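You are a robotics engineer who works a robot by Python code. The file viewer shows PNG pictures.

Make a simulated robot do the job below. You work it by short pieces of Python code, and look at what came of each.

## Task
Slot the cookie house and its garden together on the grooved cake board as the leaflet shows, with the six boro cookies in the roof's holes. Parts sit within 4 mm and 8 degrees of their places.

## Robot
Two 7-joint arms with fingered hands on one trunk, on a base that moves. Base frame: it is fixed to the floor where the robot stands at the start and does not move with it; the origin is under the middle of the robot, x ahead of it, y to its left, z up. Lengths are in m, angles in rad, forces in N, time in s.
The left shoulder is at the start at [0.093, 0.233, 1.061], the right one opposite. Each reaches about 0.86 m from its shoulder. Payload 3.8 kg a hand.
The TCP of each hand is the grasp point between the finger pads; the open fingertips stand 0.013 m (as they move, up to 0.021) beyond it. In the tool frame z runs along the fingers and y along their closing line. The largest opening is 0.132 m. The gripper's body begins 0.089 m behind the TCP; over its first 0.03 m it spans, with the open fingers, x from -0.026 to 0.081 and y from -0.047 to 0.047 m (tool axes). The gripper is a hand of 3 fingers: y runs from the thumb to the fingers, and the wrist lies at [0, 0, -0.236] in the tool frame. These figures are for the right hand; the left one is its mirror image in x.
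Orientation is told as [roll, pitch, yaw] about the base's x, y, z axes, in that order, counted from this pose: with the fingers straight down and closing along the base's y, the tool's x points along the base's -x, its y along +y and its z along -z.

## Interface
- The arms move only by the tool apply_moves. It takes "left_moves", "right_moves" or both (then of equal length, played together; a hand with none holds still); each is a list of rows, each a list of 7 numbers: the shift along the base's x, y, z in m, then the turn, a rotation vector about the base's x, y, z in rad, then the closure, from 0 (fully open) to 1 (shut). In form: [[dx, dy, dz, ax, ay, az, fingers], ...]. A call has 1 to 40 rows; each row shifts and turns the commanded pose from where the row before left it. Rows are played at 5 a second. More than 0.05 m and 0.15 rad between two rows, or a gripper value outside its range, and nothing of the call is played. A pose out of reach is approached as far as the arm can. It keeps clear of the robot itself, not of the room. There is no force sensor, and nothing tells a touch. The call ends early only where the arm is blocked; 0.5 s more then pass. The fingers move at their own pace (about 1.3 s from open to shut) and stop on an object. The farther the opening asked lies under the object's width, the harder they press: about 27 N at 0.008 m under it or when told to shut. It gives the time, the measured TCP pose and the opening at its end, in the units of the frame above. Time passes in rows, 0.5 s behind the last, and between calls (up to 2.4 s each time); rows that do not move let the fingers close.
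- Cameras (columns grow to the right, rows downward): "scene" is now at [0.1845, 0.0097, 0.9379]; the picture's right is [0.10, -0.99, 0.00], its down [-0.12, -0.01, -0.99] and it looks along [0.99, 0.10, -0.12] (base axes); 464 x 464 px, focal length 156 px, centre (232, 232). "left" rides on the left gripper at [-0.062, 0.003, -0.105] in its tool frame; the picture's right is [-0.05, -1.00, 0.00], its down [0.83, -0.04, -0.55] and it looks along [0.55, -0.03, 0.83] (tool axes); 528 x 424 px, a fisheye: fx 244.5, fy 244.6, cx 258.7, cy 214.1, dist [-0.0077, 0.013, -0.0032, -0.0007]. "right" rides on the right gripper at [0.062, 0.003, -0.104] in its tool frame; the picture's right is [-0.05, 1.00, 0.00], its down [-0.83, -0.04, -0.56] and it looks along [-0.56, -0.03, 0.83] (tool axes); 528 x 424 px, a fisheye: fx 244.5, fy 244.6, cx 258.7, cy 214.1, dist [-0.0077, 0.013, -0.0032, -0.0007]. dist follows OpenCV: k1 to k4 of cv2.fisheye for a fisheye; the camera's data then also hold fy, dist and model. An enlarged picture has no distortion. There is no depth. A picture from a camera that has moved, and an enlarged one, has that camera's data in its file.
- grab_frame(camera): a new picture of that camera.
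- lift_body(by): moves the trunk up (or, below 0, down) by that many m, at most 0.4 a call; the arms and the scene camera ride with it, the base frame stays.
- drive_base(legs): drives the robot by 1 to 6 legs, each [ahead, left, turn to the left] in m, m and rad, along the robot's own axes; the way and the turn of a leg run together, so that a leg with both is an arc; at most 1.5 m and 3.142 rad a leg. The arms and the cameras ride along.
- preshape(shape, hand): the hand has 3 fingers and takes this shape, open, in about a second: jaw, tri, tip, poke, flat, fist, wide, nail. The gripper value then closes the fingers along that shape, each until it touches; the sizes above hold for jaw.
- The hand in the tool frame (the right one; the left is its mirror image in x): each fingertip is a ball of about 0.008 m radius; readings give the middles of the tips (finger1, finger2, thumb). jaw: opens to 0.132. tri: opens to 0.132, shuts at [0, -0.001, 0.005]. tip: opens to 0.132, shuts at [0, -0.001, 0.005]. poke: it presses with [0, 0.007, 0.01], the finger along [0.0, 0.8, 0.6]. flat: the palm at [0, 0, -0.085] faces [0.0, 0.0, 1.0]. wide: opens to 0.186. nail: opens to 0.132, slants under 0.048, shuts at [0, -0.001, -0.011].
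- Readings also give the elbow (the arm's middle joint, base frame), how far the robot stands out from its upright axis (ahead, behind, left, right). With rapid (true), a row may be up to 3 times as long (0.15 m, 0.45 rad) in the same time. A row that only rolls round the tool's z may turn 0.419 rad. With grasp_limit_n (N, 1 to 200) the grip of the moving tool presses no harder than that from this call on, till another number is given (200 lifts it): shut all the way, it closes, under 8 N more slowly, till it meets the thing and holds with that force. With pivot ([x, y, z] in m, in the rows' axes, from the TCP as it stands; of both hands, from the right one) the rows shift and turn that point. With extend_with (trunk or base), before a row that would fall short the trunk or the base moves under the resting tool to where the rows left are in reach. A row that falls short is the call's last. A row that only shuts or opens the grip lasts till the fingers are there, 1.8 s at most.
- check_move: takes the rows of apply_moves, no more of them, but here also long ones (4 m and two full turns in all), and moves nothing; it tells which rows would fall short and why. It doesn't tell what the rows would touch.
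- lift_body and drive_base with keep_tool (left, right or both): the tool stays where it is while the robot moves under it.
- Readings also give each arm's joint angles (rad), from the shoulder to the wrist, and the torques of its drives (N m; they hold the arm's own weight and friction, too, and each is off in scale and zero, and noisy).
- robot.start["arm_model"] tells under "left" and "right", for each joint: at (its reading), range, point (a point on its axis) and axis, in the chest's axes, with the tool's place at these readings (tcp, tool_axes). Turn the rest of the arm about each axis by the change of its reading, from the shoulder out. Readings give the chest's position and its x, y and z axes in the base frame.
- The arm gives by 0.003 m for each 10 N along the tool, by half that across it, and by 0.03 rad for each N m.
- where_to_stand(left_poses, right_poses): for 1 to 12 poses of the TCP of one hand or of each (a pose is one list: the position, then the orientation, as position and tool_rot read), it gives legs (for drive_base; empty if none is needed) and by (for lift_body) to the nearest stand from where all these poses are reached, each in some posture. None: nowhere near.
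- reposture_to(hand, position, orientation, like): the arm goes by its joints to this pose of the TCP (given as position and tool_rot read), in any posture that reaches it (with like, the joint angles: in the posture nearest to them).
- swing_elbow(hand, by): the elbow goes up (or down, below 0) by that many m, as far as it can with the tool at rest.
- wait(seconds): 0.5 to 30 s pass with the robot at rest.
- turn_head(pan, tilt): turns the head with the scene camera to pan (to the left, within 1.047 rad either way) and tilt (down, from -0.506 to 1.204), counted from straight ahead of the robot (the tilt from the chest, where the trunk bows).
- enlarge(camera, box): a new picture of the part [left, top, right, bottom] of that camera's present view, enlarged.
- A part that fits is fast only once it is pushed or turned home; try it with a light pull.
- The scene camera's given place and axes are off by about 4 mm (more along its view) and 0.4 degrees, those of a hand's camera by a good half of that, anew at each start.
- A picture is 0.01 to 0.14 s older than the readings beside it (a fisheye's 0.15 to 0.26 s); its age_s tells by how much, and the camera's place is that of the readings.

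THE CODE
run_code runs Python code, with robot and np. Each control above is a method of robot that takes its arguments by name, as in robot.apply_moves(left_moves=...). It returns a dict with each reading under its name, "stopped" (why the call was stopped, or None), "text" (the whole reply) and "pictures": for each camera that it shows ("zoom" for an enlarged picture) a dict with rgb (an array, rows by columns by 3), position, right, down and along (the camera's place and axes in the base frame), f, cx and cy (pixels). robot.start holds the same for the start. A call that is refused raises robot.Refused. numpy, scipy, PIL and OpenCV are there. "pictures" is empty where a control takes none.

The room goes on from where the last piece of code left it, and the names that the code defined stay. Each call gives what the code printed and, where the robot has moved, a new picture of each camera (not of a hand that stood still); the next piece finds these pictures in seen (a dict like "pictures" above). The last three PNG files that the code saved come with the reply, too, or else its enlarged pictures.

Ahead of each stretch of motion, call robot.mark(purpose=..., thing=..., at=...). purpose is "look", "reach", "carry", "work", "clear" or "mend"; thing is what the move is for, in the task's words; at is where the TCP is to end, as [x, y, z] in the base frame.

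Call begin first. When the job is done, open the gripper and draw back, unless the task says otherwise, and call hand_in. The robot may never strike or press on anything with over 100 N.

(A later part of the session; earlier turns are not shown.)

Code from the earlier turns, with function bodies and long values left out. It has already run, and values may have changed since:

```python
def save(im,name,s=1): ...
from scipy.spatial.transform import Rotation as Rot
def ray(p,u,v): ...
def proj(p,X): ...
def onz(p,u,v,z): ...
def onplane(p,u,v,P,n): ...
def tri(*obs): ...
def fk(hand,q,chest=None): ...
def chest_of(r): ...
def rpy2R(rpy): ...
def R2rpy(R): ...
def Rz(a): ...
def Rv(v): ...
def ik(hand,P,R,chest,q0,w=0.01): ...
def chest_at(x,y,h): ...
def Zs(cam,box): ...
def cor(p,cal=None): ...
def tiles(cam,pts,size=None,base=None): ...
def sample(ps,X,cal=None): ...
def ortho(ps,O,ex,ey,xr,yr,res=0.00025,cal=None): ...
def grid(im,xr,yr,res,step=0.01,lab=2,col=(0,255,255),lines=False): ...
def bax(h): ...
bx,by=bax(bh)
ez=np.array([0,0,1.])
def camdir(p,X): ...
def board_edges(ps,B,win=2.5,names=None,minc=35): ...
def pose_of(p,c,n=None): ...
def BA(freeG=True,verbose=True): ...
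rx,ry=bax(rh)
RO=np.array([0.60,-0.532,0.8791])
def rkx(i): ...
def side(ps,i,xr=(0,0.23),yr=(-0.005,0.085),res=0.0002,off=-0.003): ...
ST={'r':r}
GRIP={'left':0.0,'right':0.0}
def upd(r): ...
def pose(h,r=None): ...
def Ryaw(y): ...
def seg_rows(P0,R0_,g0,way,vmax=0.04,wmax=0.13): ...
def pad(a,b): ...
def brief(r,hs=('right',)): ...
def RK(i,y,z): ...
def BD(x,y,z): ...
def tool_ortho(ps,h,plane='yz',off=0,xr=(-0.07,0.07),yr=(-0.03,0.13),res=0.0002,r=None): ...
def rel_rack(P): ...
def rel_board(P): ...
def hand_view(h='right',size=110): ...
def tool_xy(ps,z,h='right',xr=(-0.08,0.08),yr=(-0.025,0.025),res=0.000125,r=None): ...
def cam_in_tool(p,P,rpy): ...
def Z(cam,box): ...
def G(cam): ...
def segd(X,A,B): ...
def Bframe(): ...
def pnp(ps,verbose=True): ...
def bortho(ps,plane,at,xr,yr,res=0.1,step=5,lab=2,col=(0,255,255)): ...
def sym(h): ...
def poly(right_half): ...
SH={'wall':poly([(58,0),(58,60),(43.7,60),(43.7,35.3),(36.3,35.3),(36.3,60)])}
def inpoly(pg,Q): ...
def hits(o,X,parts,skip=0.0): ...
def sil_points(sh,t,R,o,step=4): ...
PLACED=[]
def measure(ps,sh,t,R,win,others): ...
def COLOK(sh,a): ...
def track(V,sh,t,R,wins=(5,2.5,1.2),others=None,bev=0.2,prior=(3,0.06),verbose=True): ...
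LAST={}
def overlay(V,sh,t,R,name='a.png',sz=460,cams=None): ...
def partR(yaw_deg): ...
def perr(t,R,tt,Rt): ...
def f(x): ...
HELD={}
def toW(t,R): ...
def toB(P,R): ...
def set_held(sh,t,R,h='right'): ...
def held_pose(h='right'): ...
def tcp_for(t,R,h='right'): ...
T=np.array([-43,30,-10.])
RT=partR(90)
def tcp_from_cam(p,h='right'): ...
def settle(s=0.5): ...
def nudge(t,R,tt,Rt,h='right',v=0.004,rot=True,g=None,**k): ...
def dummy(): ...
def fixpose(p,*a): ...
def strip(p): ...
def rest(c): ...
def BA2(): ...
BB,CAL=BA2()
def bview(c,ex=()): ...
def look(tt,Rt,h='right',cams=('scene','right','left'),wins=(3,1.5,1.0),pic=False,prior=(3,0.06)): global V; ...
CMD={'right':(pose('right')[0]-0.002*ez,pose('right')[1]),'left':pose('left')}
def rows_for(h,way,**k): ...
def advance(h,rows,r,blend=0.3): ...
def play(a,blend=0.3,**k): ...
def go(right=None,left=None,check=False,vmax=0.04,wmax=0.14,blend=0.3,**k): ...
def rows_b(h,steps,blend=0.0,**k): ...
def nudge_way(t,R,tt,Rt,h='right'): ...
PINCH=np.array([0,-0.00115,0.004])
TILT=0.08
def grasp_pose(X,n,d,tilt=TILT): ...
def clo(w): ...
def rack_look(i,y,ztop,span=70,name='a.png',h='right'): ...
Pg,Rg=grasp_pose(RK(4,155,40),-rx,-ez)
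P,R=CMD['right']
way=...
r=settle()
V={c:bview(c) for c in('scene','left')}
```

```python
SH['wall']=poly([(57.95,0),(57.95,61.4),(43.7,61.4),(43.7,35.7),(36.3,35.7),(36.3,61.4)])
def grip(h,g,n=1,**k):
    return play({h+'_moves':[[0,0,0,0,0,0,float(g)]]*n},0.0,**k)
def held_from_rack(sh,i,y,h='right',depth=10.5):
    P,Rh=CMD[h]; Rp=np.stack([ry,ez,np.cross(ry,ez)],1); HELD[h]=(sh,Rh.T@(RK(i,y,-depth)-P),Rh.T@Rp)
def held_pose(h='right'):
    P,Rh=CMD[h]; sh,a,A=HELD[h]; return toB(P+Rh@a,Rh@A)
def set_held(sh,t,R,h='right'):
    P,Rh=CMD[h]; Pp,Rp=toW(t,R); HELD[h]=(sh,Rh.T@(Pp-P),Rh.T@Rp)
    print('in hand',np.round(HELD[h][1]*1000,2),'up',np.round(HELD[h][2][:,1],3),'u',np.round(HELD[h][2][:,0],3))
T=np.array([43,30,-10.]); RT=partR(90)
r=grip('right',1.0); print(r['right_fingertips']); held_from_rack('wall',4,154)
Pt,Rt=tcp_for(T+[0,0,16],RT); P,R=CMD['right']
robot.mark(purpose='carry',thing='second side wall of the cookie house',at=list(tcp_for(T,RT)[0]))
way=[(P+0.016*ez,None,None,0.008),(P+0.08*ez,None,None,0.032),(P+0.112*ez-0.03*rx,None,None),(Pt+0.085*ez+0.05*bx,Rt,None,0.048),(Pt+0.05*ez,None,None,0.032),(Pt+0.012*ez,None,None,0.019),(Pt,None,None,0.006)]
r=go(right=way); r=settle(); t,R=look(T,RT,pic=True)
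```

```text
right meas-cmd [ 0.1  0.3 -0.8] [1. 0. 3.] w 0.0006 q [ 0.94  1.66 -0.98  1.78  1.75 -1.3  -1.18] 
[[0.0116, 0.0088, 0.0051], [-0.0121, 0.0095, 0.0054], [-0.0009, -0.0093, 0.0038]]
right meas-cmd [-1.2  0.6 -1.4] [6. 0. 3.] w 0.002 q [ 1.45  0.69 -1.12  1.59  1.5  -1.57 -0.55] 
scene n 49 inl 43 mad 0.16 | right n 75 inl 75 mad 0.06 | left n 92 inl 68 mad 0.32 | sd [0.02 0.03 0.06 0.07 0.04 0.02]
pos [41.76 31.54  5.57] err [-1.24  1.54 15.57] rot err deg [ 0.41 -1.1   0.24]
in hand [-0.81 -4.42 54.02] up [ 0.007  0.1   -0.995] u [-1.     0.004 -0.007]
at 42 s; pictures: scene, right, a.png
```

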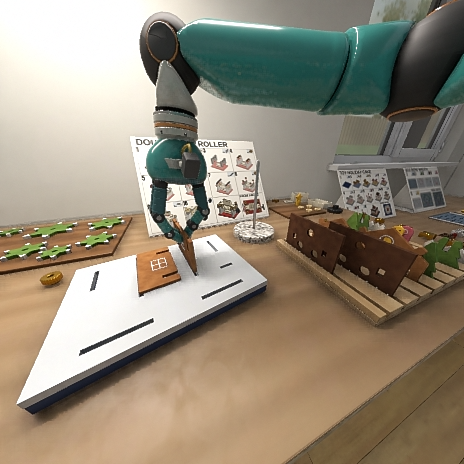

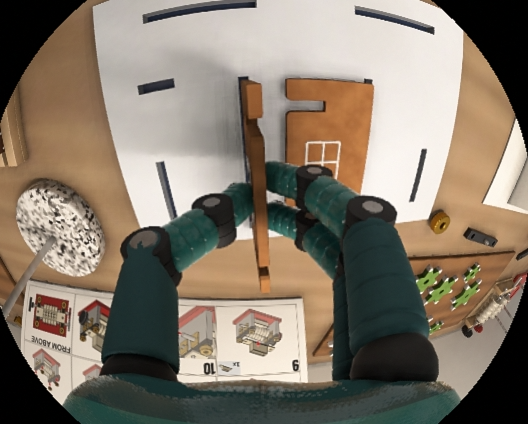

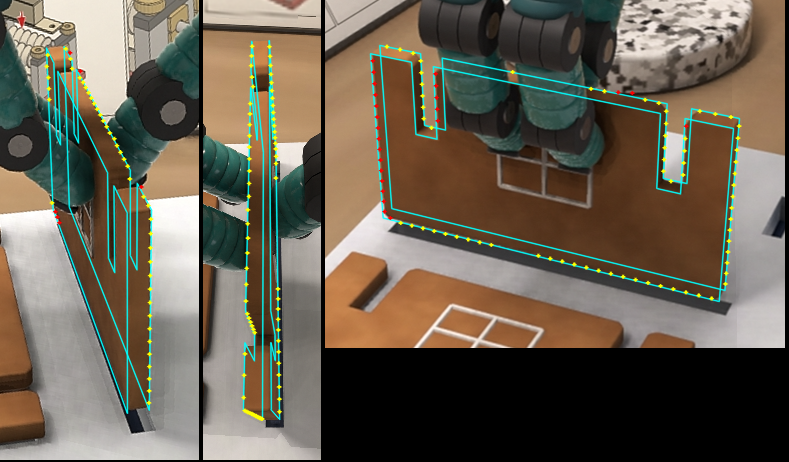

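```python
def align(t,R,tt,Rt,h='right',v=0.003):
    P,Rh=nudge_way(t,R,tt,Rt,h); go(**{h:[(P,Rh,None,v)]},blend=0); settle()
align(t,R,T+[0,0,11.3],RT); t,R=look(T,RT)
```

```text
right meas-cmd [-0.3  1.5 -1.3] [ 1. -1. -2.] w 0.002 q [ 1.44  0.7  -1.12  1.59  1.51 -1.56 -0.55] 
scene n 44 inl 43 mad 0.16 | right n 77 inl 74 mad 0.08 | left n 68 inl 43 mad 0.16 | sd [0.02 0.03 0.07 0.07 0.05 0.03]
pos [43.25 29.62  1.11] err [ 0.25 -0.38 11.11] rot err deg [ 0.04 -0.33 -0.29]
in hand [-0.43 -4.69 54.19] up [ 0.008  0.106 -0.994] u [-1.    -0.001 -0.008]
at 44 s; pictures: scene, right, a.png
```

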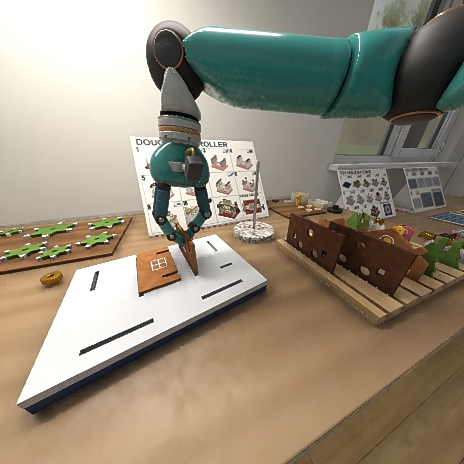

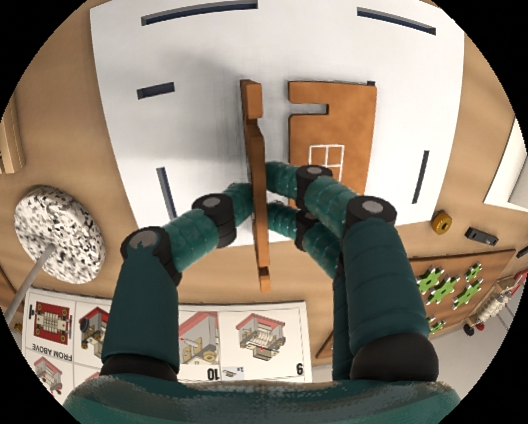

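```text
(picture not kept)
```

```python
def seat(t,R,T,RT,mouth,over=1.2,h='right',up=ez):
    P1,R1=nudge_way(t,R,T+up*min(mouth+0.5,(t-T)@up),RT,h); P2,_=nudge_way(t,R,T+up*(mouth-1.5),RT,h); P3,_=nudge_way(t,R,T-up*over,RT,h)
    go(**{h:[(P1,R1,None,0.003),(P2,None,None,0.002),(P3,None,None,0.003)]},blend=0); settle()
seat(t,R,T,RT,10); t,R=look(T,RT)
```

```text
right meas-cmd [0.  2.1 0.3] [6. 3. 1.] w 0.002 q [ 1.42  0.69 -1.12  1.58  1.5  -1.54 -0.57] 
scene n 43 inl 43 mad 0.13 | right n 58 inl 58 mad 0.07 | left n 63 inl 46 mad 0.27 | sd [0.03 0.03 0.07 0.08 0.07 0.02]
pos [ 42.92  30.09 -10.08] err [-0.08  0.09 -0.08] rot err deg [-0.03  0.32  0.17]
in hand [-0.51 -4.49 53.09] up [ 0.007  0.1   -0.995] u [-1.     0.002 -0.007]
at 46 s; pictures: scene, right, a.png
```

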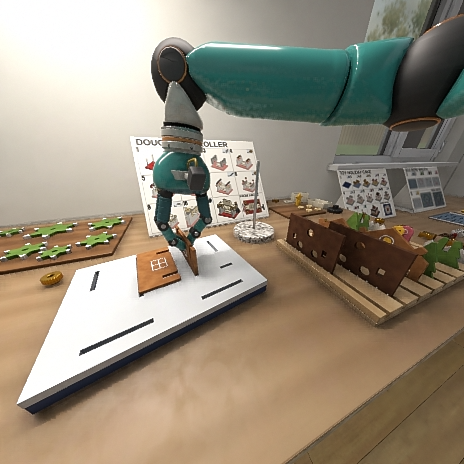

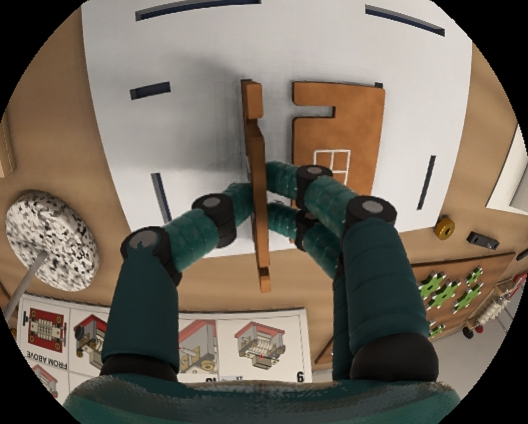

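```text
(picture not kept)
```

```python
robot.mark(purpose='clear',thing='second side wall',at=list(CMD['right'][0]+0.06*ez))
t0=ST['r']['time_s']; r=grip('right',clo(0.02)); print(r['time_s']-t0,r['right_fingertips']); t,R=look(T,RT)
```

```text
right meas-cmd [-1.6  0.7 -1.9] [6. 3. 1.] w 0.0206 q [ 1.41  0.69 -1.12  1.59  1.5  -1.54 -0.57] 
1.1999999999999957 [[0.012, 0.0182, 0.0054], [-0.0111, 0.0181, 0.0053], [0.0003, -0.0187, 0.0042]]
scene n 45 inl 45 mad 0.11 | right n 57 inl 56 mad 0.05 | left n 59 inl 46 mad 0.28 | sd [0.03 0.03 0.07 0.08 0.07 0.02]
pos [ 42.95  30.05 -10.11] err [-0.05  0.05 -0.11] rot err deg [-0.07  0.04  0.14]
in hand [-0.48 -4.53 53.11] up [ 0.007  0.105 -0.994] u [-1.     0.001 -0.006]
at 47 s; pictures: scene, right, a.png
```

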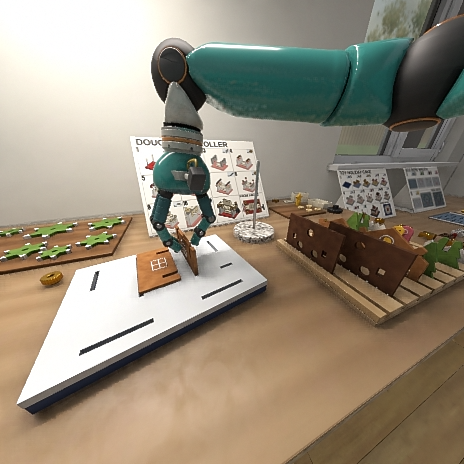

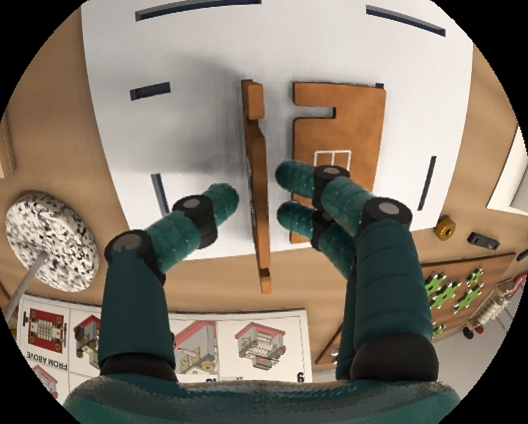

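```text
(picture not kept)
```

```python
PLACED.append(('wall',T.copy(),RT))
Rflat=np.stack([[0,1,0],[1,0,0],[0,0,-1.]],1)
V={c:bview(c) for c in('scene','left','right')}
tf,Rf=track(V,'wall',[-44.2,31.7,3],Rflat,(2,1.2)); perr(tf,Rf,np.array([-44.2,31.7,3]),Rflat)
O,M=Bframe()
Cf=tf+Rf@[0,30.7,0]; yawf=np.arctan2(Rf[1,0],Rf[0,0])-np.pi/2
RL=Ryaw(BB[3]+np.pi/2+yawf); PL=BD(Cf[0],Cf[1],13)
# hand-over pose of the wall
Rho=Rv([0,-np.pi/4,0])@Rflat; tho=np.array([-30,10,95.])
Xp,Rp=toW(tho+Rho@[0,50.5,0],Rho); PR,RR=grasp_pose(Xp,-Rp[:,2],-Rp[:,1])
Pwait=PR+Rp[:,1]*0.075+0.04*bx
P,R=CMD['right']
wayR=[(P+0.03*ez,None,None,0.015),(P+0.08*ez+0.03*bx,None,None,0.03),(Pwait,RR,None,0.03)]
Pl,Rl=CMD['left']
wayL=[(Pl,None,None),(Pl,None,None),(Pl,None,None),(Pl+0.1*(PL-Pl)*[1,1,0],None,None),(PL+0.09*ez-0.03*bx,RL,clo(0.126)),(PL+0.05*ez,None,None,0.03),(PL+0.014*ez,None,None,0.018)]
go(right=wayR,left=wayL,check=True)
robot.mark(purpose='mend',thing='fallen first side wall',at=list(PL))
r=go(right=wayR,left=wayL); r=settle(); print(r['left_fingertips'])
V={c:bview(c) for c in('scene','left')}
Pc,Rc=tcp_from_cam(V['left'][0],'left'); print('left tcp',rel_board(Pc),R2rpy(Rc),'want',rel_board(PL),R2rpy(RL),'read',rel_board(pose('left')[0])); dummy()
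```

```text
scene n 56 inl 45 mad 0.23 | left n 51 inl 51 mad 0.07 | right n 28 inl 28 mad 0.03 | sd [0.04 0.05 0.04 0.05 0.11 0.05]
pos [-44.12  32.27   2.95] err [ 0.08  0.57 -0.05] rot err deg [-0.16  0.14 -0.61]
14 every row is in reach
left meas-cmd [-1.6 -1.7  0.6] [-0. -2.  5.] w 0.1259 q [ 1.78  0.53 -1.62  1.47 -1.4   1.27  1.4 ] 
right meas-cmd [-0.4  1.6 -0.2] [-0. -1.  3.] w 0.0207 q [ 1.12  1.04 -0.64  1.64  2.1  -1.38 -0.95] 
[[-0.0123, 0.0712, 0.0052], [0.0122, 0.0715, 0.0048], [0.0005, -0.0713, 0.0042]]
left tcp [-11.9898  28.0808  28.7876] [-0.003   0.0027  1.9132] want [-13.4177  31.9442  13.    ] [0.     0.     1.9076] read [-12.4628  29.7586  27.7856]
at 51 s; pictures: scene, right, left, a.png
```

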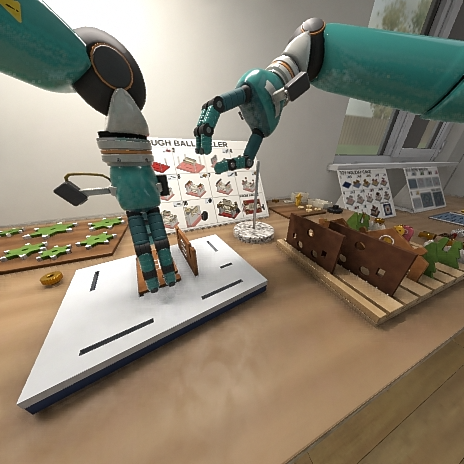

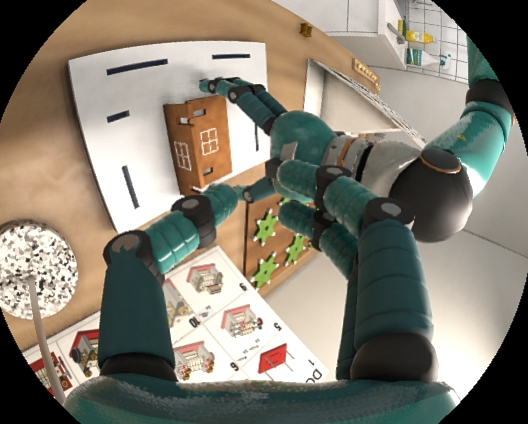

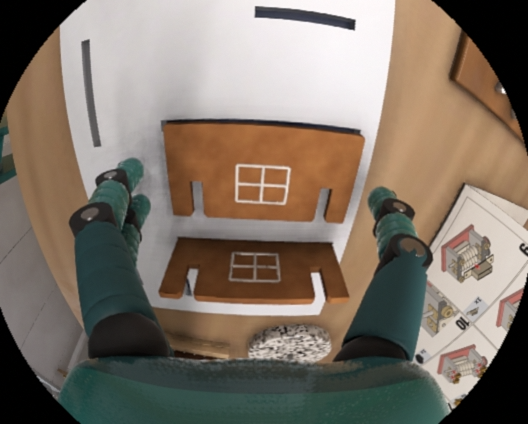

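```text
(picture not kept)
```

```python
V={c:bview(c,[(-13,-45,40),(-13,105,40)]) for c in('scene','left','right')}
a=bortho(V['scene'],'y',-42.5,(-45,20),(0,50),0.125); b=bortho(V['left'],'z',23.3,(-45,20),(-60,-10),0.125); c=bortho(V['left'],'z',23.3,(-45,20),(70,120),0.125)
save(np.hstack([a,b,c]),'a.png')
```

```text
at 51 s; pictures: a.png
```

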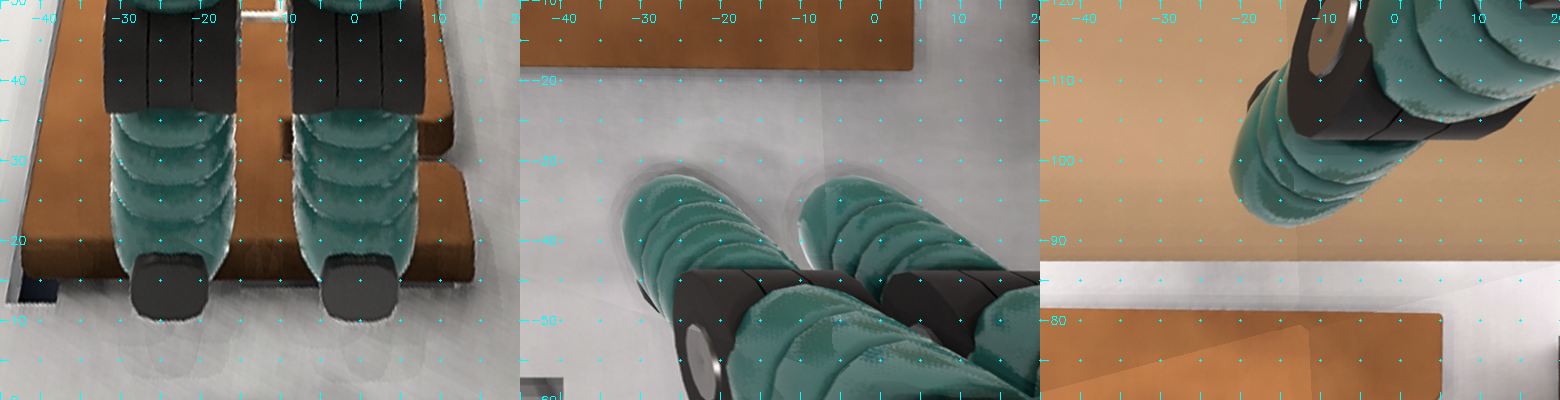

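```python
r=rows_b('left',[(-1.5,2.2,-5),(0,0,-6),(0,0,-3),(0,0,-1.6)]); r=settle()
print(r['left_fingertips'],rel_board(pose('left')[0]))
V={c:bview(c,[(-13,-45,40),(-13,105,40)]) for c in('scene','left','right')}
print('left tcp',rel_board(tcp_from_cam(V['left'][0],'left')[0]))
a=bortho(V['scene'],'y',-46,(-45,20),(-10,40),0.125); b=bortho(V['left'],'z',7,(-45,20),(-60,-10),0.125); c=bortho(V['left'],'z',7,(-45,20),(70,120),0.125)
save(np.hstack([a,b,c]),'a.png')
```

```text
left meas-cmd [-1.6  0.1  1.6] [1. 2. 6.] w 0.1259 q [ 1.75  0.52 -1.63  1.46 -1.42  1.25  1.4 ] 
[[-0.0123, 0.0712, 0.0052], [0.0122, 0.0715, 0.0048], [0.0008, -0.0733, 0.0035]] [-15.285   31.9507  13.0856]
left tcp [-13.9744  29.3853  13.5836]
at 52 s; pictures: scene, left, a.png
```

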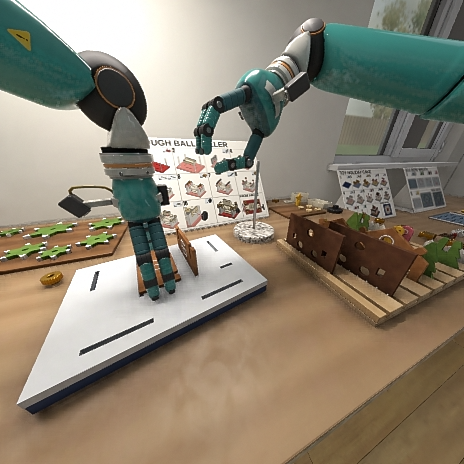

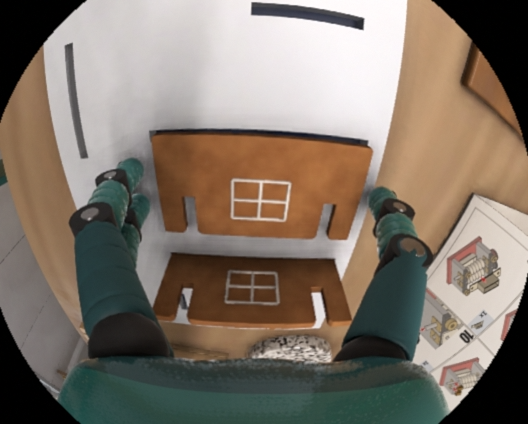

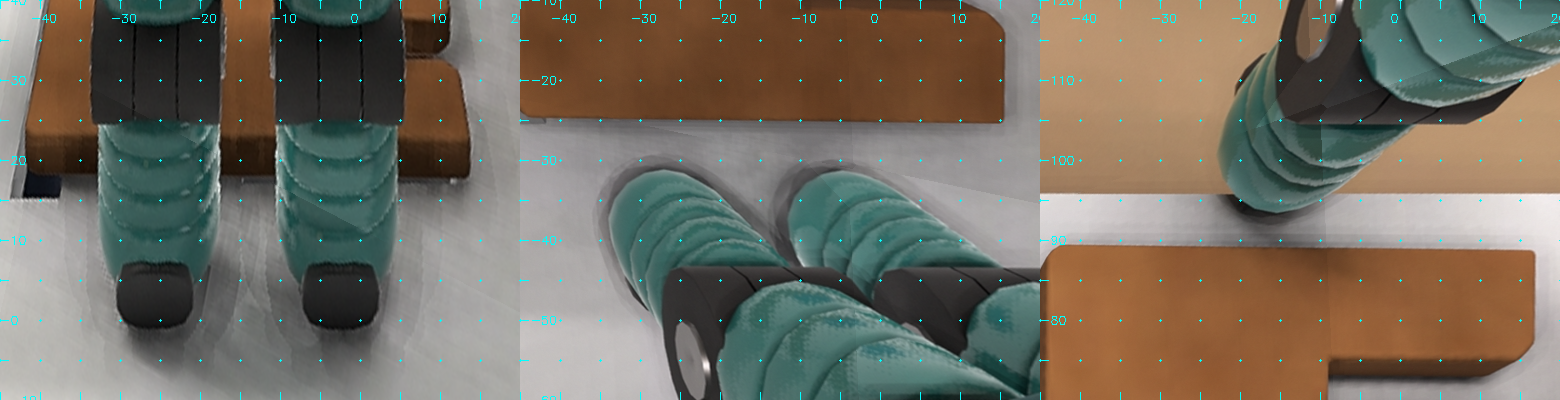

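```python
r=rows_b('left',[(0,0.4,-0.6)])
r=grip('left',clo(0.100),grasp_limit_n=10); print(r['left_fingertips'],rel_board(pose('left')[0]))
r=rows_b('left',[(0,0,3),(0,0,5),(0,0,6),(0,0,6)]); r=settle(); print(r['left_fingertips'],r['left_width'])
V={c:bview(c,[(-13,-45,40),(-13,105,40)]) for c in('scene','left','right')}
t,R=track(V,'wall',tf+[0,0,19],Rf); perr(t,R,tf,Rf); overlay(V,'wall',t,R)
```

```text
left meas-cmd [-0.9  0.8  1.4] [-1.  1.  6.] w 0.1267 q [ 1.75  0.52 -1.63  1.45 -1.42  1.25  1.39] 
left meas-cmd [-0.4  0.7  2.1] [-4.  3.  4.] w 0.1164 q [ 1.75  0.52 -1.63  1.45 -1.41  1.25  1.39] 
[[-0.0117, 0.0659, 0.0052], [0.0122, 0.0661, 0.0058], [0.0002, -0.0646, 0.0057]] [-15.3643  33.7874  13.0856]
left meas-cmd [0.  0.7 1.3] [-1. -1.  7.] w 0.0985 q [ 1.78  0.55 -1.61  1.47 -1.4   1.27  1.39] 
[[-0.012, 0.0578, 0.0045], [0.0129, 0.0579, 0.0061], [-0.0004, -0.0594, 0.004]] 0.0993
scene n 54 inl 43 mad 0.28 | left n 60 inl 37 mad 0.37 | right n 32 inl 16 mad 0.6 | sd [0.05 0.06 0.08 0.07 0.16 0.09]
pos [-44.57  41.38   5.2 ] err [-0.46  9.11  2.26] rot err deg [-3.26  0.14 -0.07]
at 55 s; pictures: scene, left, a.png
```

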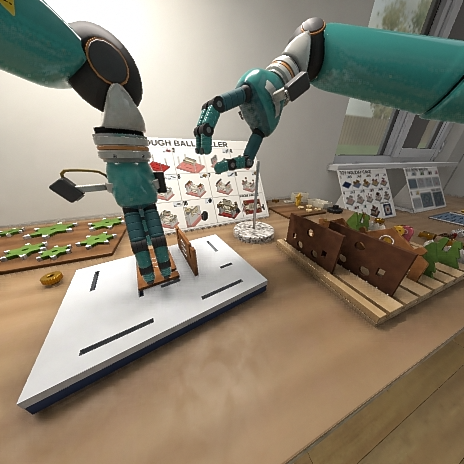

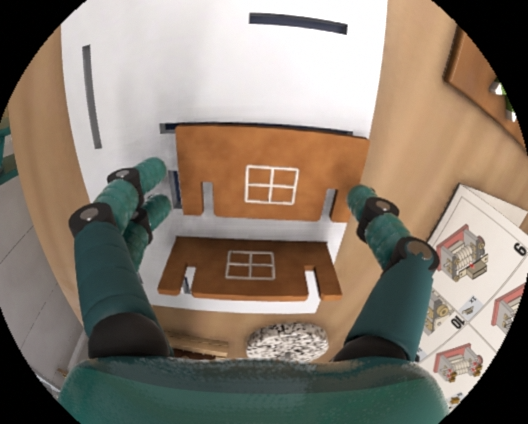

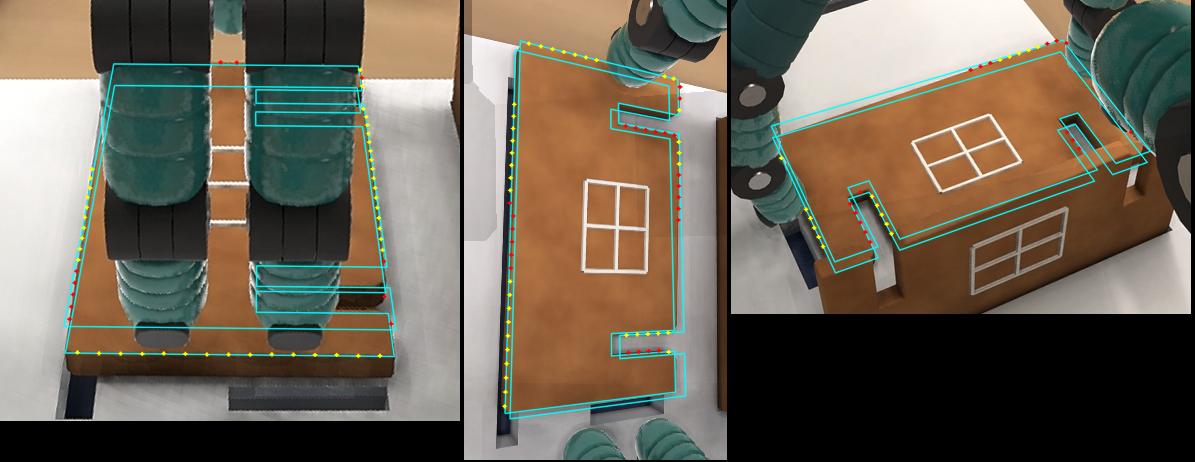

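```python
tf,Rf=track(V,'wall',[-44.5,42,3],Rflat,(3,1.5,1.0),prior=(3,0.02)); perr(tf,Rf,np.array([-44.2,31.7,3]),Rflat)
print(rel_board(CMD['left'][0]),rel_board(pose('left')[0]),rel_board(tcp_from_cam(V['left'][0],'left')[0]))
save(np.hstack([bortho(V[c],'z',6,(-60,40),(-35,115),0.25,10,2,(255,0,0)) for c in ('left','right')]),'a.png')
```

```text
scene n 42 inl 29 mad 0.22 | left n 61 inl 61 mad 0.12 | right n 36 inl 36 mad 0.05 | sd [0.04 0.05 0.05 0.06 0.16 0.04]
pos [-44.42  40.99   3.04] err [-0.22  9.29  0.04] rot err deg [-0.04  0.36 -0.78]
[-14.5928  33.9065  30.9757] [-15.2199  34.4797  32.1856] [-14.7941  30.9131  33.0928]
at 55 s; pictures: a.png
```

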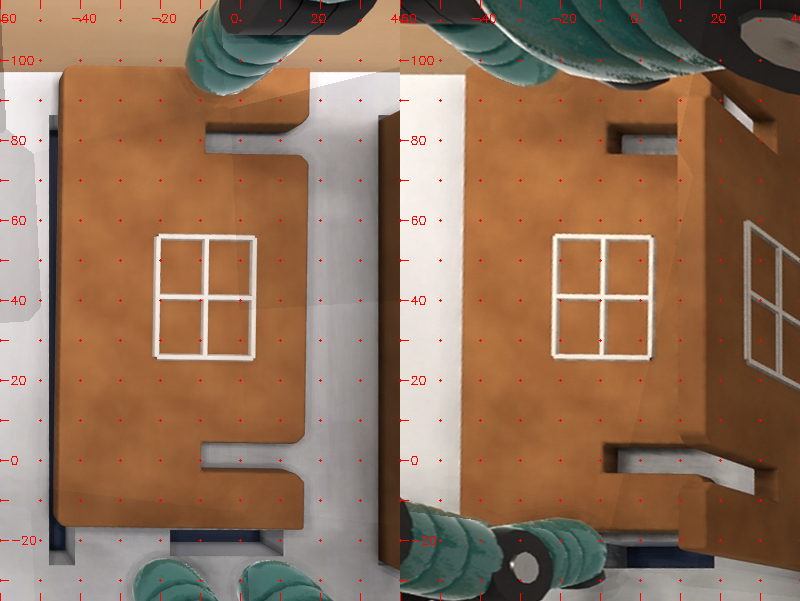

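```python
robot.mark(purpose='mend',thing='fallen first side wall',at=list(BD(-14,-80,14)))
r=rows_b('left',[(0.3,4,0,clo(0.127)),(0.3,3.6,-2,clo(0.127)),(0,0,-6),(0,0,-6),(0,0,-3.3),(0,0,-1.8)])
r=grip('left',clo(0.112),grasp_limit_n=2); print(r['left_fingertips'])
r=settle(); V={c:bview(c) for c in('scene','left')}
print(rel_board(CMD['left'][0]),rel_board(pose('left')[0]),rel_board(tcp_from_cam(V['left'][0],'left')[0]),r['left_width'])
tf,Rf=track(V,'wall',tf,Rf,(3,1.5,1.0),prior=(3,0.02)); perr(tf,Rf,np.array([-44.2,31.7,3]),Rflat); dummy()
```

```text
left meas-cmd [1.1 1.5 5.6] [-0.  3.  6.] w 0.099 q [ 1.75  0.52 -1.62  1.41 -1.4   1.27  1.35] 
left meas-cmd [-1.6  1.2  1. ] [ 3. 10.  6.] w 0.1139 q [ 1.75  0.51 -1.62  1.41 -1.4   1.26  1.35] 
[[-0.0122, 0.0671, 0.0044], [0.0121, 0.0677, 0.0048], [0.0002, -0.0644, 0.0039]]
[-13.9928  41.5065  11.8757] [-14.365   40.6578  14.1856] [-14.1144  38.8356  14.1413] 0.1154
scene n 43 inl 39 mad 0.23 | left n 67 inl 66 mad 0.2 | sd [0.04 0.08 0.09 0.13 0.28 0.06]
pos [-43.46  40.2    3.07] err [0.74 8.5  0.07] rot err deg [-0.44  0.3  -1.67]
at 59 s; pictures: scene, left, a.png
```

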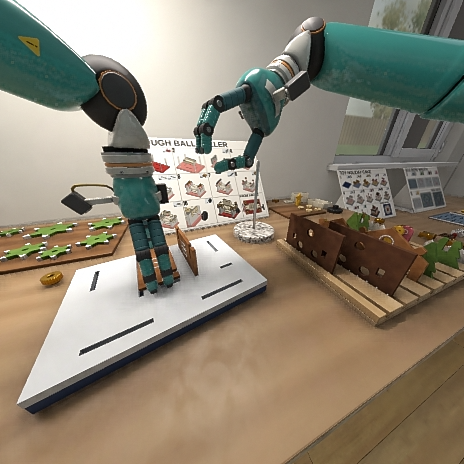

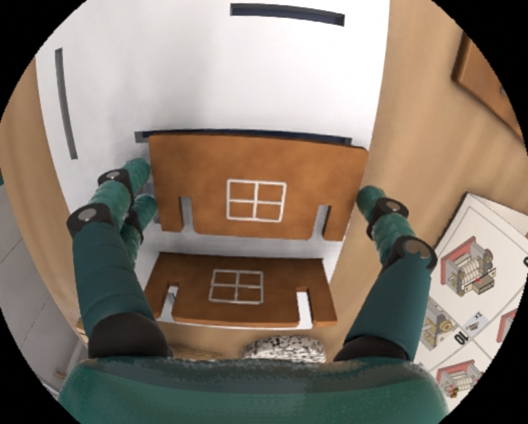

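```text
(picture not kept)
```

```python
r=rows_b('left',[(0,-2,0),(0,-5,0)]+[(0,-7,0)]*4+[(0,-5,0)]); r=settle(); print(r['left_fingertips'])
V={c:bview(c) for c in('scene','left')}
print(rel_board(CMD['left'][0]),rel_board(tcp_from_cam(V['left'][0],'left')[0]),r['left_width'])
tf,Rf=track(V,'wall',tf+[0,-39,0],Rf,(4,2,1.0),prior=(3,0.03)); perr(tf,Rf,np.array([-44.2,31.7,3]),Rflat); dummy()
```

```text
left meas-cmd [0.1 0.7 1.3] [6. 4. 3.] w 0.1149 q [ 1.78  0.55 -1.65  1.59 -1.43  1.22  1.5 ] 
[[-0.0118, 0.0663, 0.0056], [0.0116, 0.0661, 0.0045], [-0.0007, -0.0649, 0.0043]]
[-13.9928   1.5065  11.8757] [-14.5735  -1.3504  14.543 ] 0.1149
scene n 40 inl 36 mad 0.19 | left n 66 inl 66 mad 0.13 | sd [0.04 0.08 0.1  0.13 0.27 0.07]
pos [-43.86   0.47   3.08] err [  0.34 -31.23   0.08] rot err deg [-0.12  0.31 -1.55]
at 61 s; pictures: scene, left, a.png
```

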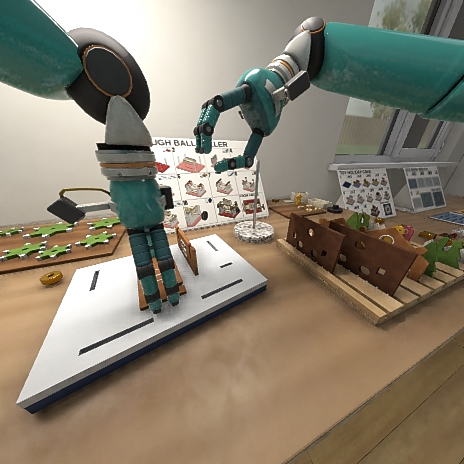

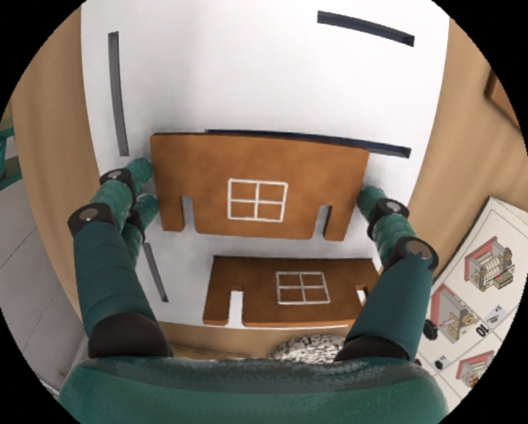

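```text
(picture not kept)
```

```python
al=np.radians(33)
def under_pose(Xthumb,yaw,w):
    """right hand with the thumb's tip centre at Xthumb (board mm), coming from the right"""
    O,M=Bframe(); Q=M@Rz(yaw); d=Q@[-np.cos(al),0,-np.sin(al)]; n=Q@[-np.sin(al),0,np.cos(al)]
    R=np.stack([np.cross(n,d),n,d],1); return BD(*Xthumb)-R@[0,-(w/2+0.0087),0.004],R
Pu,Ru=under_pose((5,-120,-10),-0.027,0.018)
Pl,Rl=CMD['left']
go(left=[(Pl-0.08*by,None,None,0.01)],check=True)
r=rows_b('left',[(0,-4,0)]+[(0,-9,0)]*8+[(0,-4,0)]); r=grip('left',clo(0.128),grasp_limit_n=30); print(r['left_fingertips'])
V={c:bview(c,[(-13,-140,0)]) for c in('scene','left')}
tf,Rf=track(V,'wall',tf+[0,-80,0],Rf,(4,2,1.0),prior=(3,0.03)); perr(tf,Rf,np.array([-44.2,31.7,3]),Rflat); dummy()
```

```text
8 every row is in reach
left meas-cmd [1.2 0.8 1. ] [ 7. -5.  6.] w 0.1149 q [ 1.82  0.54 -1.66  1.86 -1.5   1.19  1.79] 
left meas-cmd [-0.4  1.   1.3] [ 7. -4.  6.] w 0.1261 q [ 1.82  0.55 -1.66  1.86 -1.5   1.19  1.79] 
[[-0.0115, 0.0717, 0.0053], [0.0124, 0.0727, 0.0058], [0.0004, -0.0733, 0.0034]]
scene n 19 inl 18 mad 0.11 | left n 60 inl 59 mad 0.08 | sd [0.09 0.09 0.1  0.14 0.31 0.11]
pos [-43.4  -79.33   2.64] err [   0.8  -111.03   -0.36] rot err deg [-0.29 -0.1  -1.49]
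at 65 s; pictures: scene, left, a.png
```

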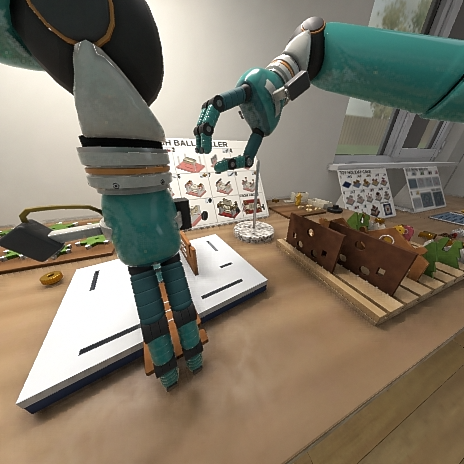

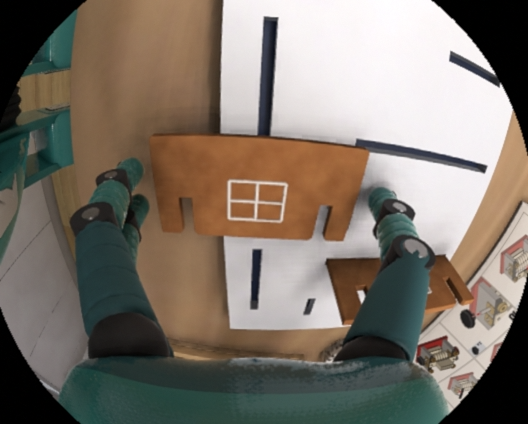

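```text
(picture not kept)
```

```python
Xt=tf+Rf@[-40,50,0]; Xt[2]=-11; print(Xt)
Pu,Ru=under_pose(Xt,-0.026,0.018)
Pl,Rl=CMD['left']; PARK=(np.array([0.57,-0.05,1.04]),Ryaw(2.23))
wayL=[(Pl+0.03*ez,None,None,0.015),(Pl+0.08*ez-0.04*bx,None,None,0.035),(PARK[0],PARK[1],None,0.04)]
P,R=CMD['right']
wayR=[(P,None,clo(0.018))]*3+[(Pu+0.075*bx+0.075*ez,Ru,None,0.035),(Pu+0.045*bx+0.02*ez,None,None,0.022),(Pu+0.035*bx+0.002*ez,None,None,0.011)]
go(right=wayR,left=wayL,check=True)
robot.mark(purpose='mend',thing='fallen first side wall',at=list(Pu))
r=go(right=wayR,left=wayL); r=settle(); print(r['right_fingertips'],r['right_elbow'])
V={c:bview(c,[(-44,-140,0),(100,-140,-24),(100,-140,50)]) for c in('scene','right')}
print('tcp',rel_board(tcp_from_cam(V['right'][0])[0]),'cmd',rel_board(CMD['right'][0]),'read',rel_board(pose('right')[0]))
save(np.vstack([bortho(V[c],'y',-121.5,(-10,120),(-30,35),0.125) for c in V]),'a.png')
```

```text
[   5.5361 -120.6142  -11.    ]
13 every row is in reach
left meas-cmd [-2.2 -2.8 -1.4] [ 3.  1. -2.] w 0.1267 q [ 1.96  1.4  -1.57  2.35 -1.23  1.37  1.75] 
right meas-cmd [ 1.8  0.2 -0.1] [0. 2. 3.] w 0.018 q [ 0.58  1.04 -0.72  2.07  1.86 -0.91 -1.03] 
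[[0.0121, 0.0169, 0.0048], [-0.012, 0.0168, 0.0047], [0.0, -0.0182, 0.0041]] [0.5538, -0.7681, 1.0339]
tcp [  35.464  -121.3225    8.0347] cmd [  34.3645 -120.4245    7.9818] read [  34.8476 -119.4709    7.9856]
at 68 s; pictures: scene, right, left, a.png
```

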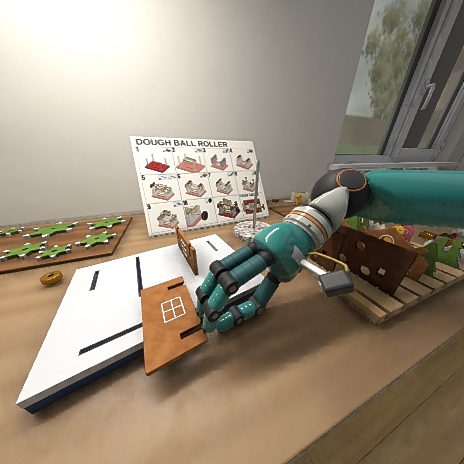

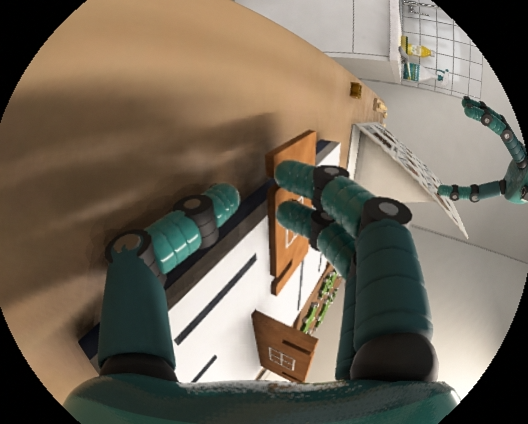

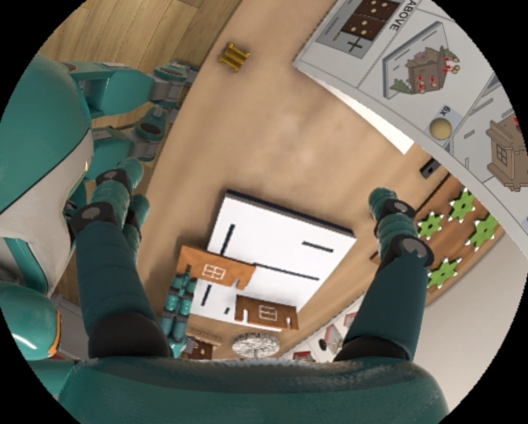

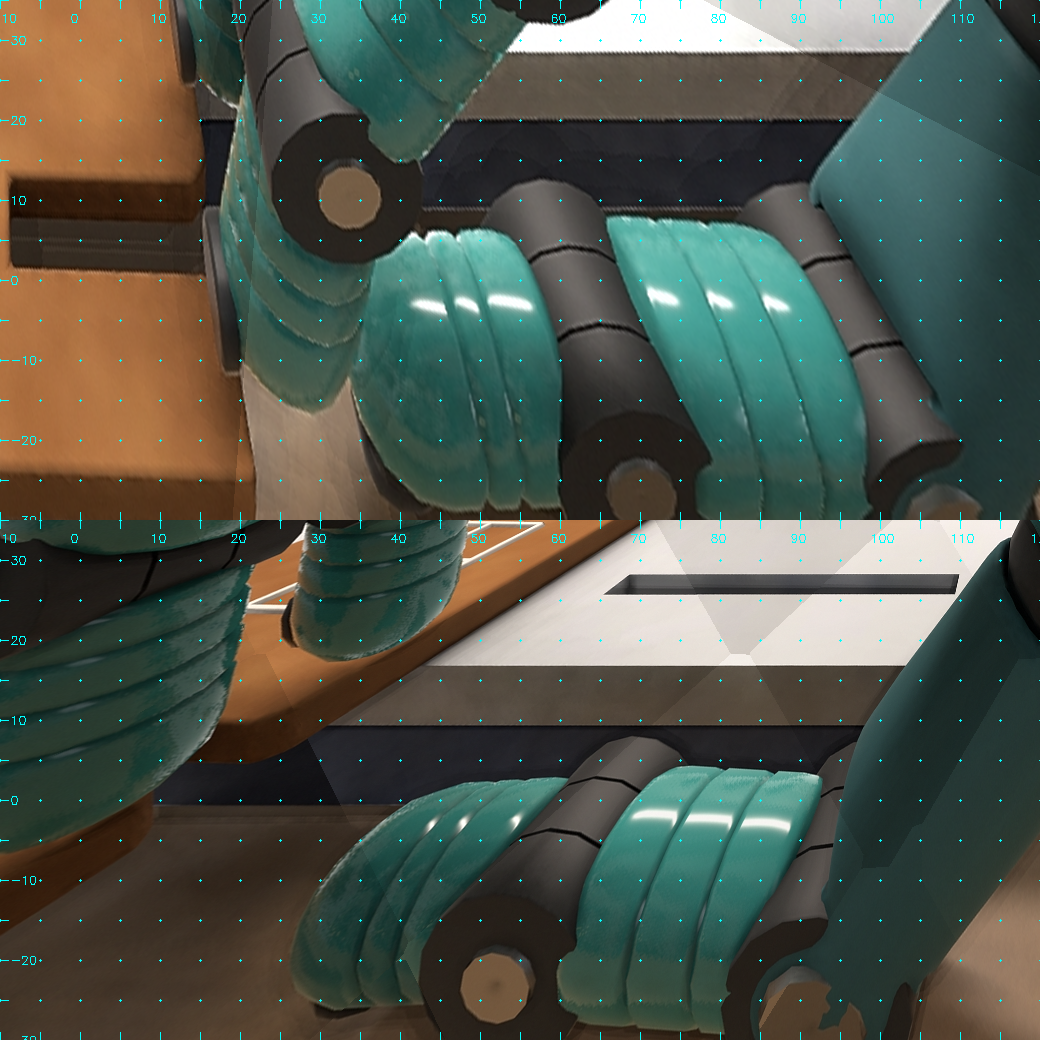

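```python
r=rows_b('right',[(-5,0.4,-0.6),(-9,0.4,0),(-9,0,0),(-6,0,0),(-4,0,0)])
r=grip('right',1.0,grasp_limit_n=4); print(r['right_fingertips'])
an=np.radians(np.linspace(4,41,10)); pts=np.stack([43*np.cos(an),0*an,43*np.sin(an)],1)
r=rows_b('right',[tuple(d) for d in np.diff(pts,axis=0)]); r=settle(); print(r['right_fingertips'],r['right_width'])
V={c:bview(c,[(-44,-140,0),(20,-140,50),(20,-20,50)]) for c in('scene','right','left')}
Rg_=Rv([0,-np.radians(36),0])@Rf
t,R=track(V,'wall',tf+[-1.5,0,-0.5],Rg_,(6,3,1.5,1.0),prior=(5,0.15)); perr(t,R,tf,Rf); overlay(V,'wall',t,R)
```

```text
right meas-cmd [-0.9 -0.4 -1. ] [0. 2. 2.] w 0.018 q [ 0.63  0.98 -0.78  2.09  1.75 -0.88 -0.91] 
right meas-cmd [-1.  -0.3 -0.9] [2. 3. 2.] w 0.0061 q [ 0.62  0.98 -0.78  2.09  1.75 -0.88 -0.91] 
[[0.0119, 0.0113, 0.0062], [-0.0122, 0.0118, 0.0047], [-0.0004, -0.0125, 0.0036]]
right meas-cmd [-0.7 -1.   1.1] [-1.  1.  2.] w 0.0021 q [ 0.68  0.98 -0.77  2.14  1.73 -0.88 -0.81] 
[[0.0121, 0.0064, 0.0056], [-0.0123, 0.0077, 0.0038], [-0.0001, -0.0082, 0.0036]] 0.0015
scene n 62 inl 61 mad 0.17 | right n 72 inl 61 mad 0.09 | left n 57 inl 53 mad 0.23 | sd [0.03 0.06 0.04 0.04 0.05 0.05]
pos [-45.29 -81.05   2.08] err [-1.88 -1.73 -0.56] rot err deg [ -0.35 -33.48   1.31]
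at 73 s; pictures: scene, right, a.png
```

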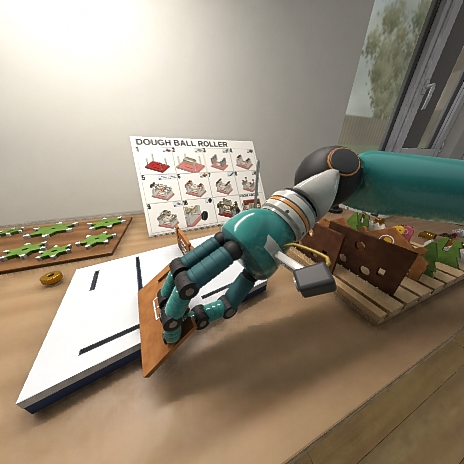

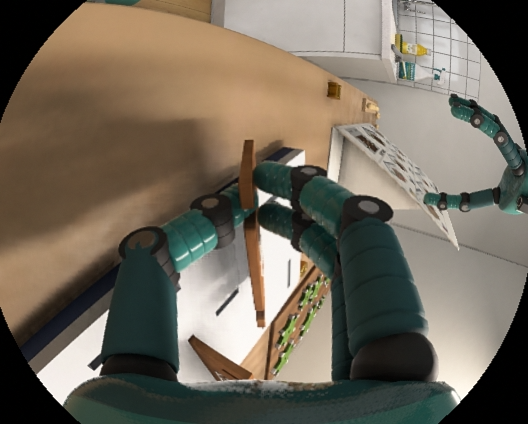

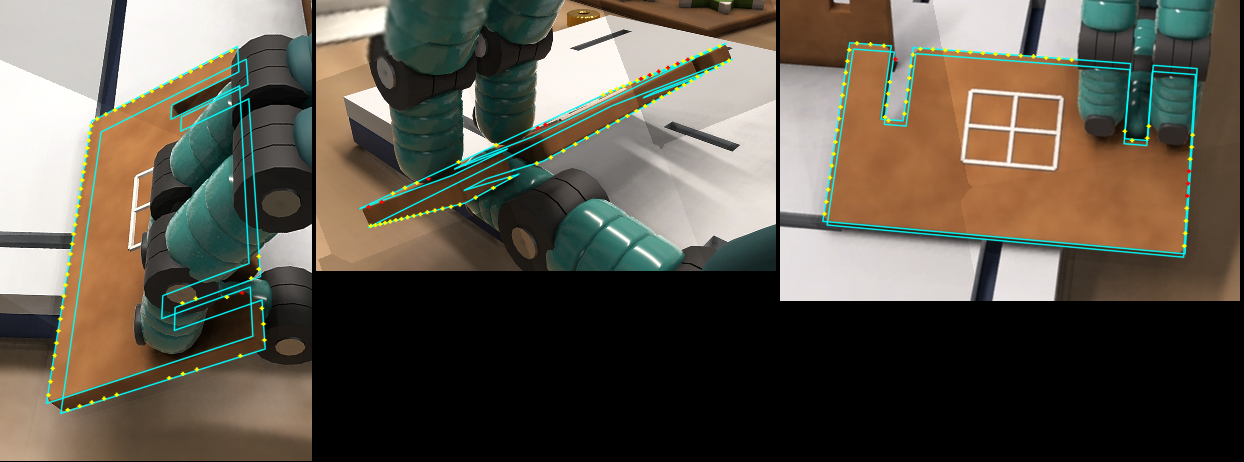

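```python
set_held('wall',t,R)
r=grip('right',1.0,grasp_limit_n=200); print(r['right_fingertips'])
T=np.array([-43,30,-10.]); RT=partR(90)
P1,R1=tcp_for(t+[0,0,12],R); P2,R2=tcp_for([-43,-20,30],Rv([0,0.2,0])@RT); P3,R3=tcp_for(T+[0,0,32],RT); P4,R4=tcp_for(T+[0,0,18],RT)
robot.mark(purpose='carry',thing='first side wall of the cookie house',at=list(tcp_for(T,RT)[0]))
way=[(P1,R1,None,0.006),(P2,R2,None,0.02),(P3,R3,None,0.018),(P4,R4,None,0.007)]
go(right=way,check=True); r=go(right=way); r=settle(); t,R=look(T,RT,pic=True,wins=(5,2.5,1.2))
```

```text
in hand [-37.64  -5.33  47.8 ] up [-0.018  0.01  -1.   ] u [-1.     0.01   0.019]
right meas-cmd [-0.8 -1.   1. ] [ 1.  2. -1.] w 0.0004 q [ 0.67  0.98 -0.77  2.14  1.74 -0.88 -0.81] 
[[0.0126, 0.0034, 0.0033], [-0.0116, 0.0036, 0.0026], [0.0003, -0.0058, 0.0015]]
13 every row is in reach
right meas-cmd [-1.9 -0.6  1.2] [ 2. -0.  3.] w 0.0 q [ 1.54  0.48 -1.2   1.63  1.46 -1.61 -0.27] 
scene n 29 inl 9 mad 0.99 | right n 31 inl 22 mad 0.11 | left n 60 inl 32 mad 0.57 | sd [0.05 0.09 0.14 0.16 0.1  0.06]
pos [-49.05  30.07   6.45] err [-6.05  0.07 16.45] rot err deg [1.88 6.48 0.33]
in hand [-38.2    0.66  49.79] up [ 0.013 -0.103 -0.995] u [-1.     0.014 -0.014]
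at 78 s; pictures: scene, right, a.png
```

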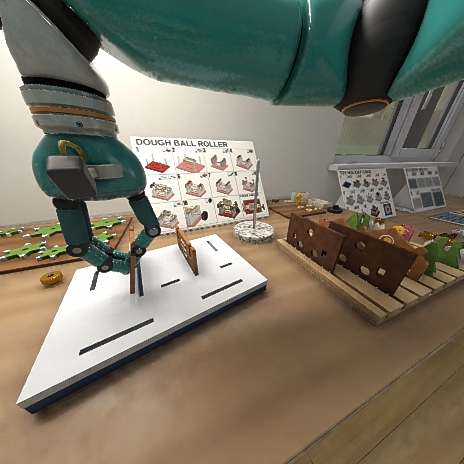

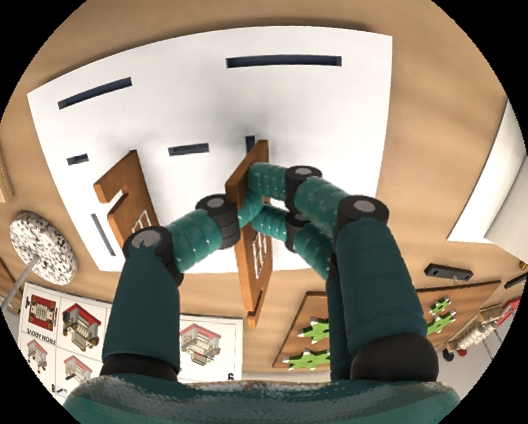

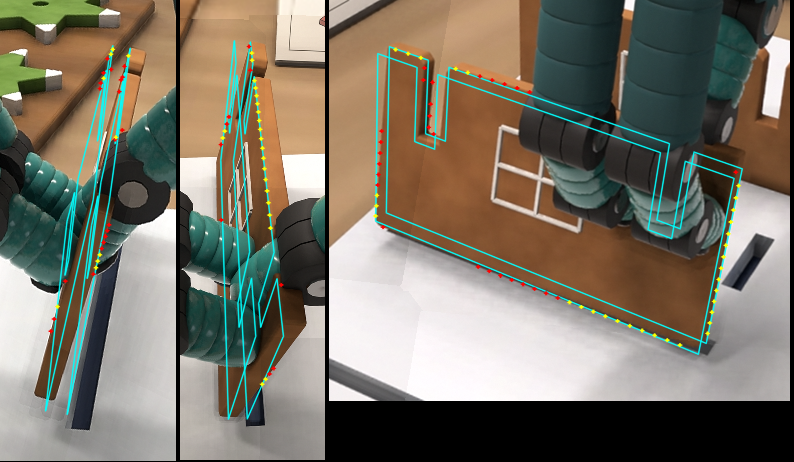

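```python
r=grip('right',1.0,n=2,grasp_limit_n=9); r=settle(); print(r['right_fingertips'])
def multi(V,sh,t,R,inits,wins=(5,2.5,1.2),**k):
    best=None
    for dt,dr in inits:
        Rn=Rv(np.radians(dr))@R; a,b=track(V,sh,np.array(t)+dt,Rn,wins,verbose=False,**k); n=sum((np.abs(LAST[c][1])<0.4).sum() for c in LAST)
        if best is None or n>best[0]: best=(n,a,b)
    return track(V,sh,best[1],best[2],(1.5,1.0),**k)
V={c:bview(c,[(-43,-30,75),(-43,90,75)]) for c in('scene','right','left')}
t,R=multi(V,'wall',[-43,30,7],RT,[((-9,0,0),(1,13,0)),((-6,0,0),(1,8,0)),((-3,0,0),(1,4,0)),((0,0,0),(0,0,0))]); perr(t,R,T,RT); set_held('wall',t,R); overlay(V,'wall',t,R)
```

```text
right meas-cmd [-1.4 -0.4  0.8] [ 1. -0.  2.] w 0.0 q [ 1.54  0.48 -1.2   1.64  1.46 -1.61 -0.27] 
[[0.0121, 0.0043, 0.0037], [-0.0118, 0.0047, 0.0043], [0.0003, -0.0064, 0.003]]
scene n 91 inl 86 mad 0.18 | right n 63 inl 63 mad 0.1 | left n 54 inl 32 mad 0.23 | sd [0.02 0.07 0.08 0.12 0.04 0.03]
pos [-50.04  29.28   7.63] err [-7.04 -0.72 17.63] rot err deg [-0.06 10.93  0.13]
in hand [-37.43   1.65  48.61] up [-0.021 -0.179 -0.984] u [-1.     0.012  0.019]
at 79 s; pictures: scene, a.png
```

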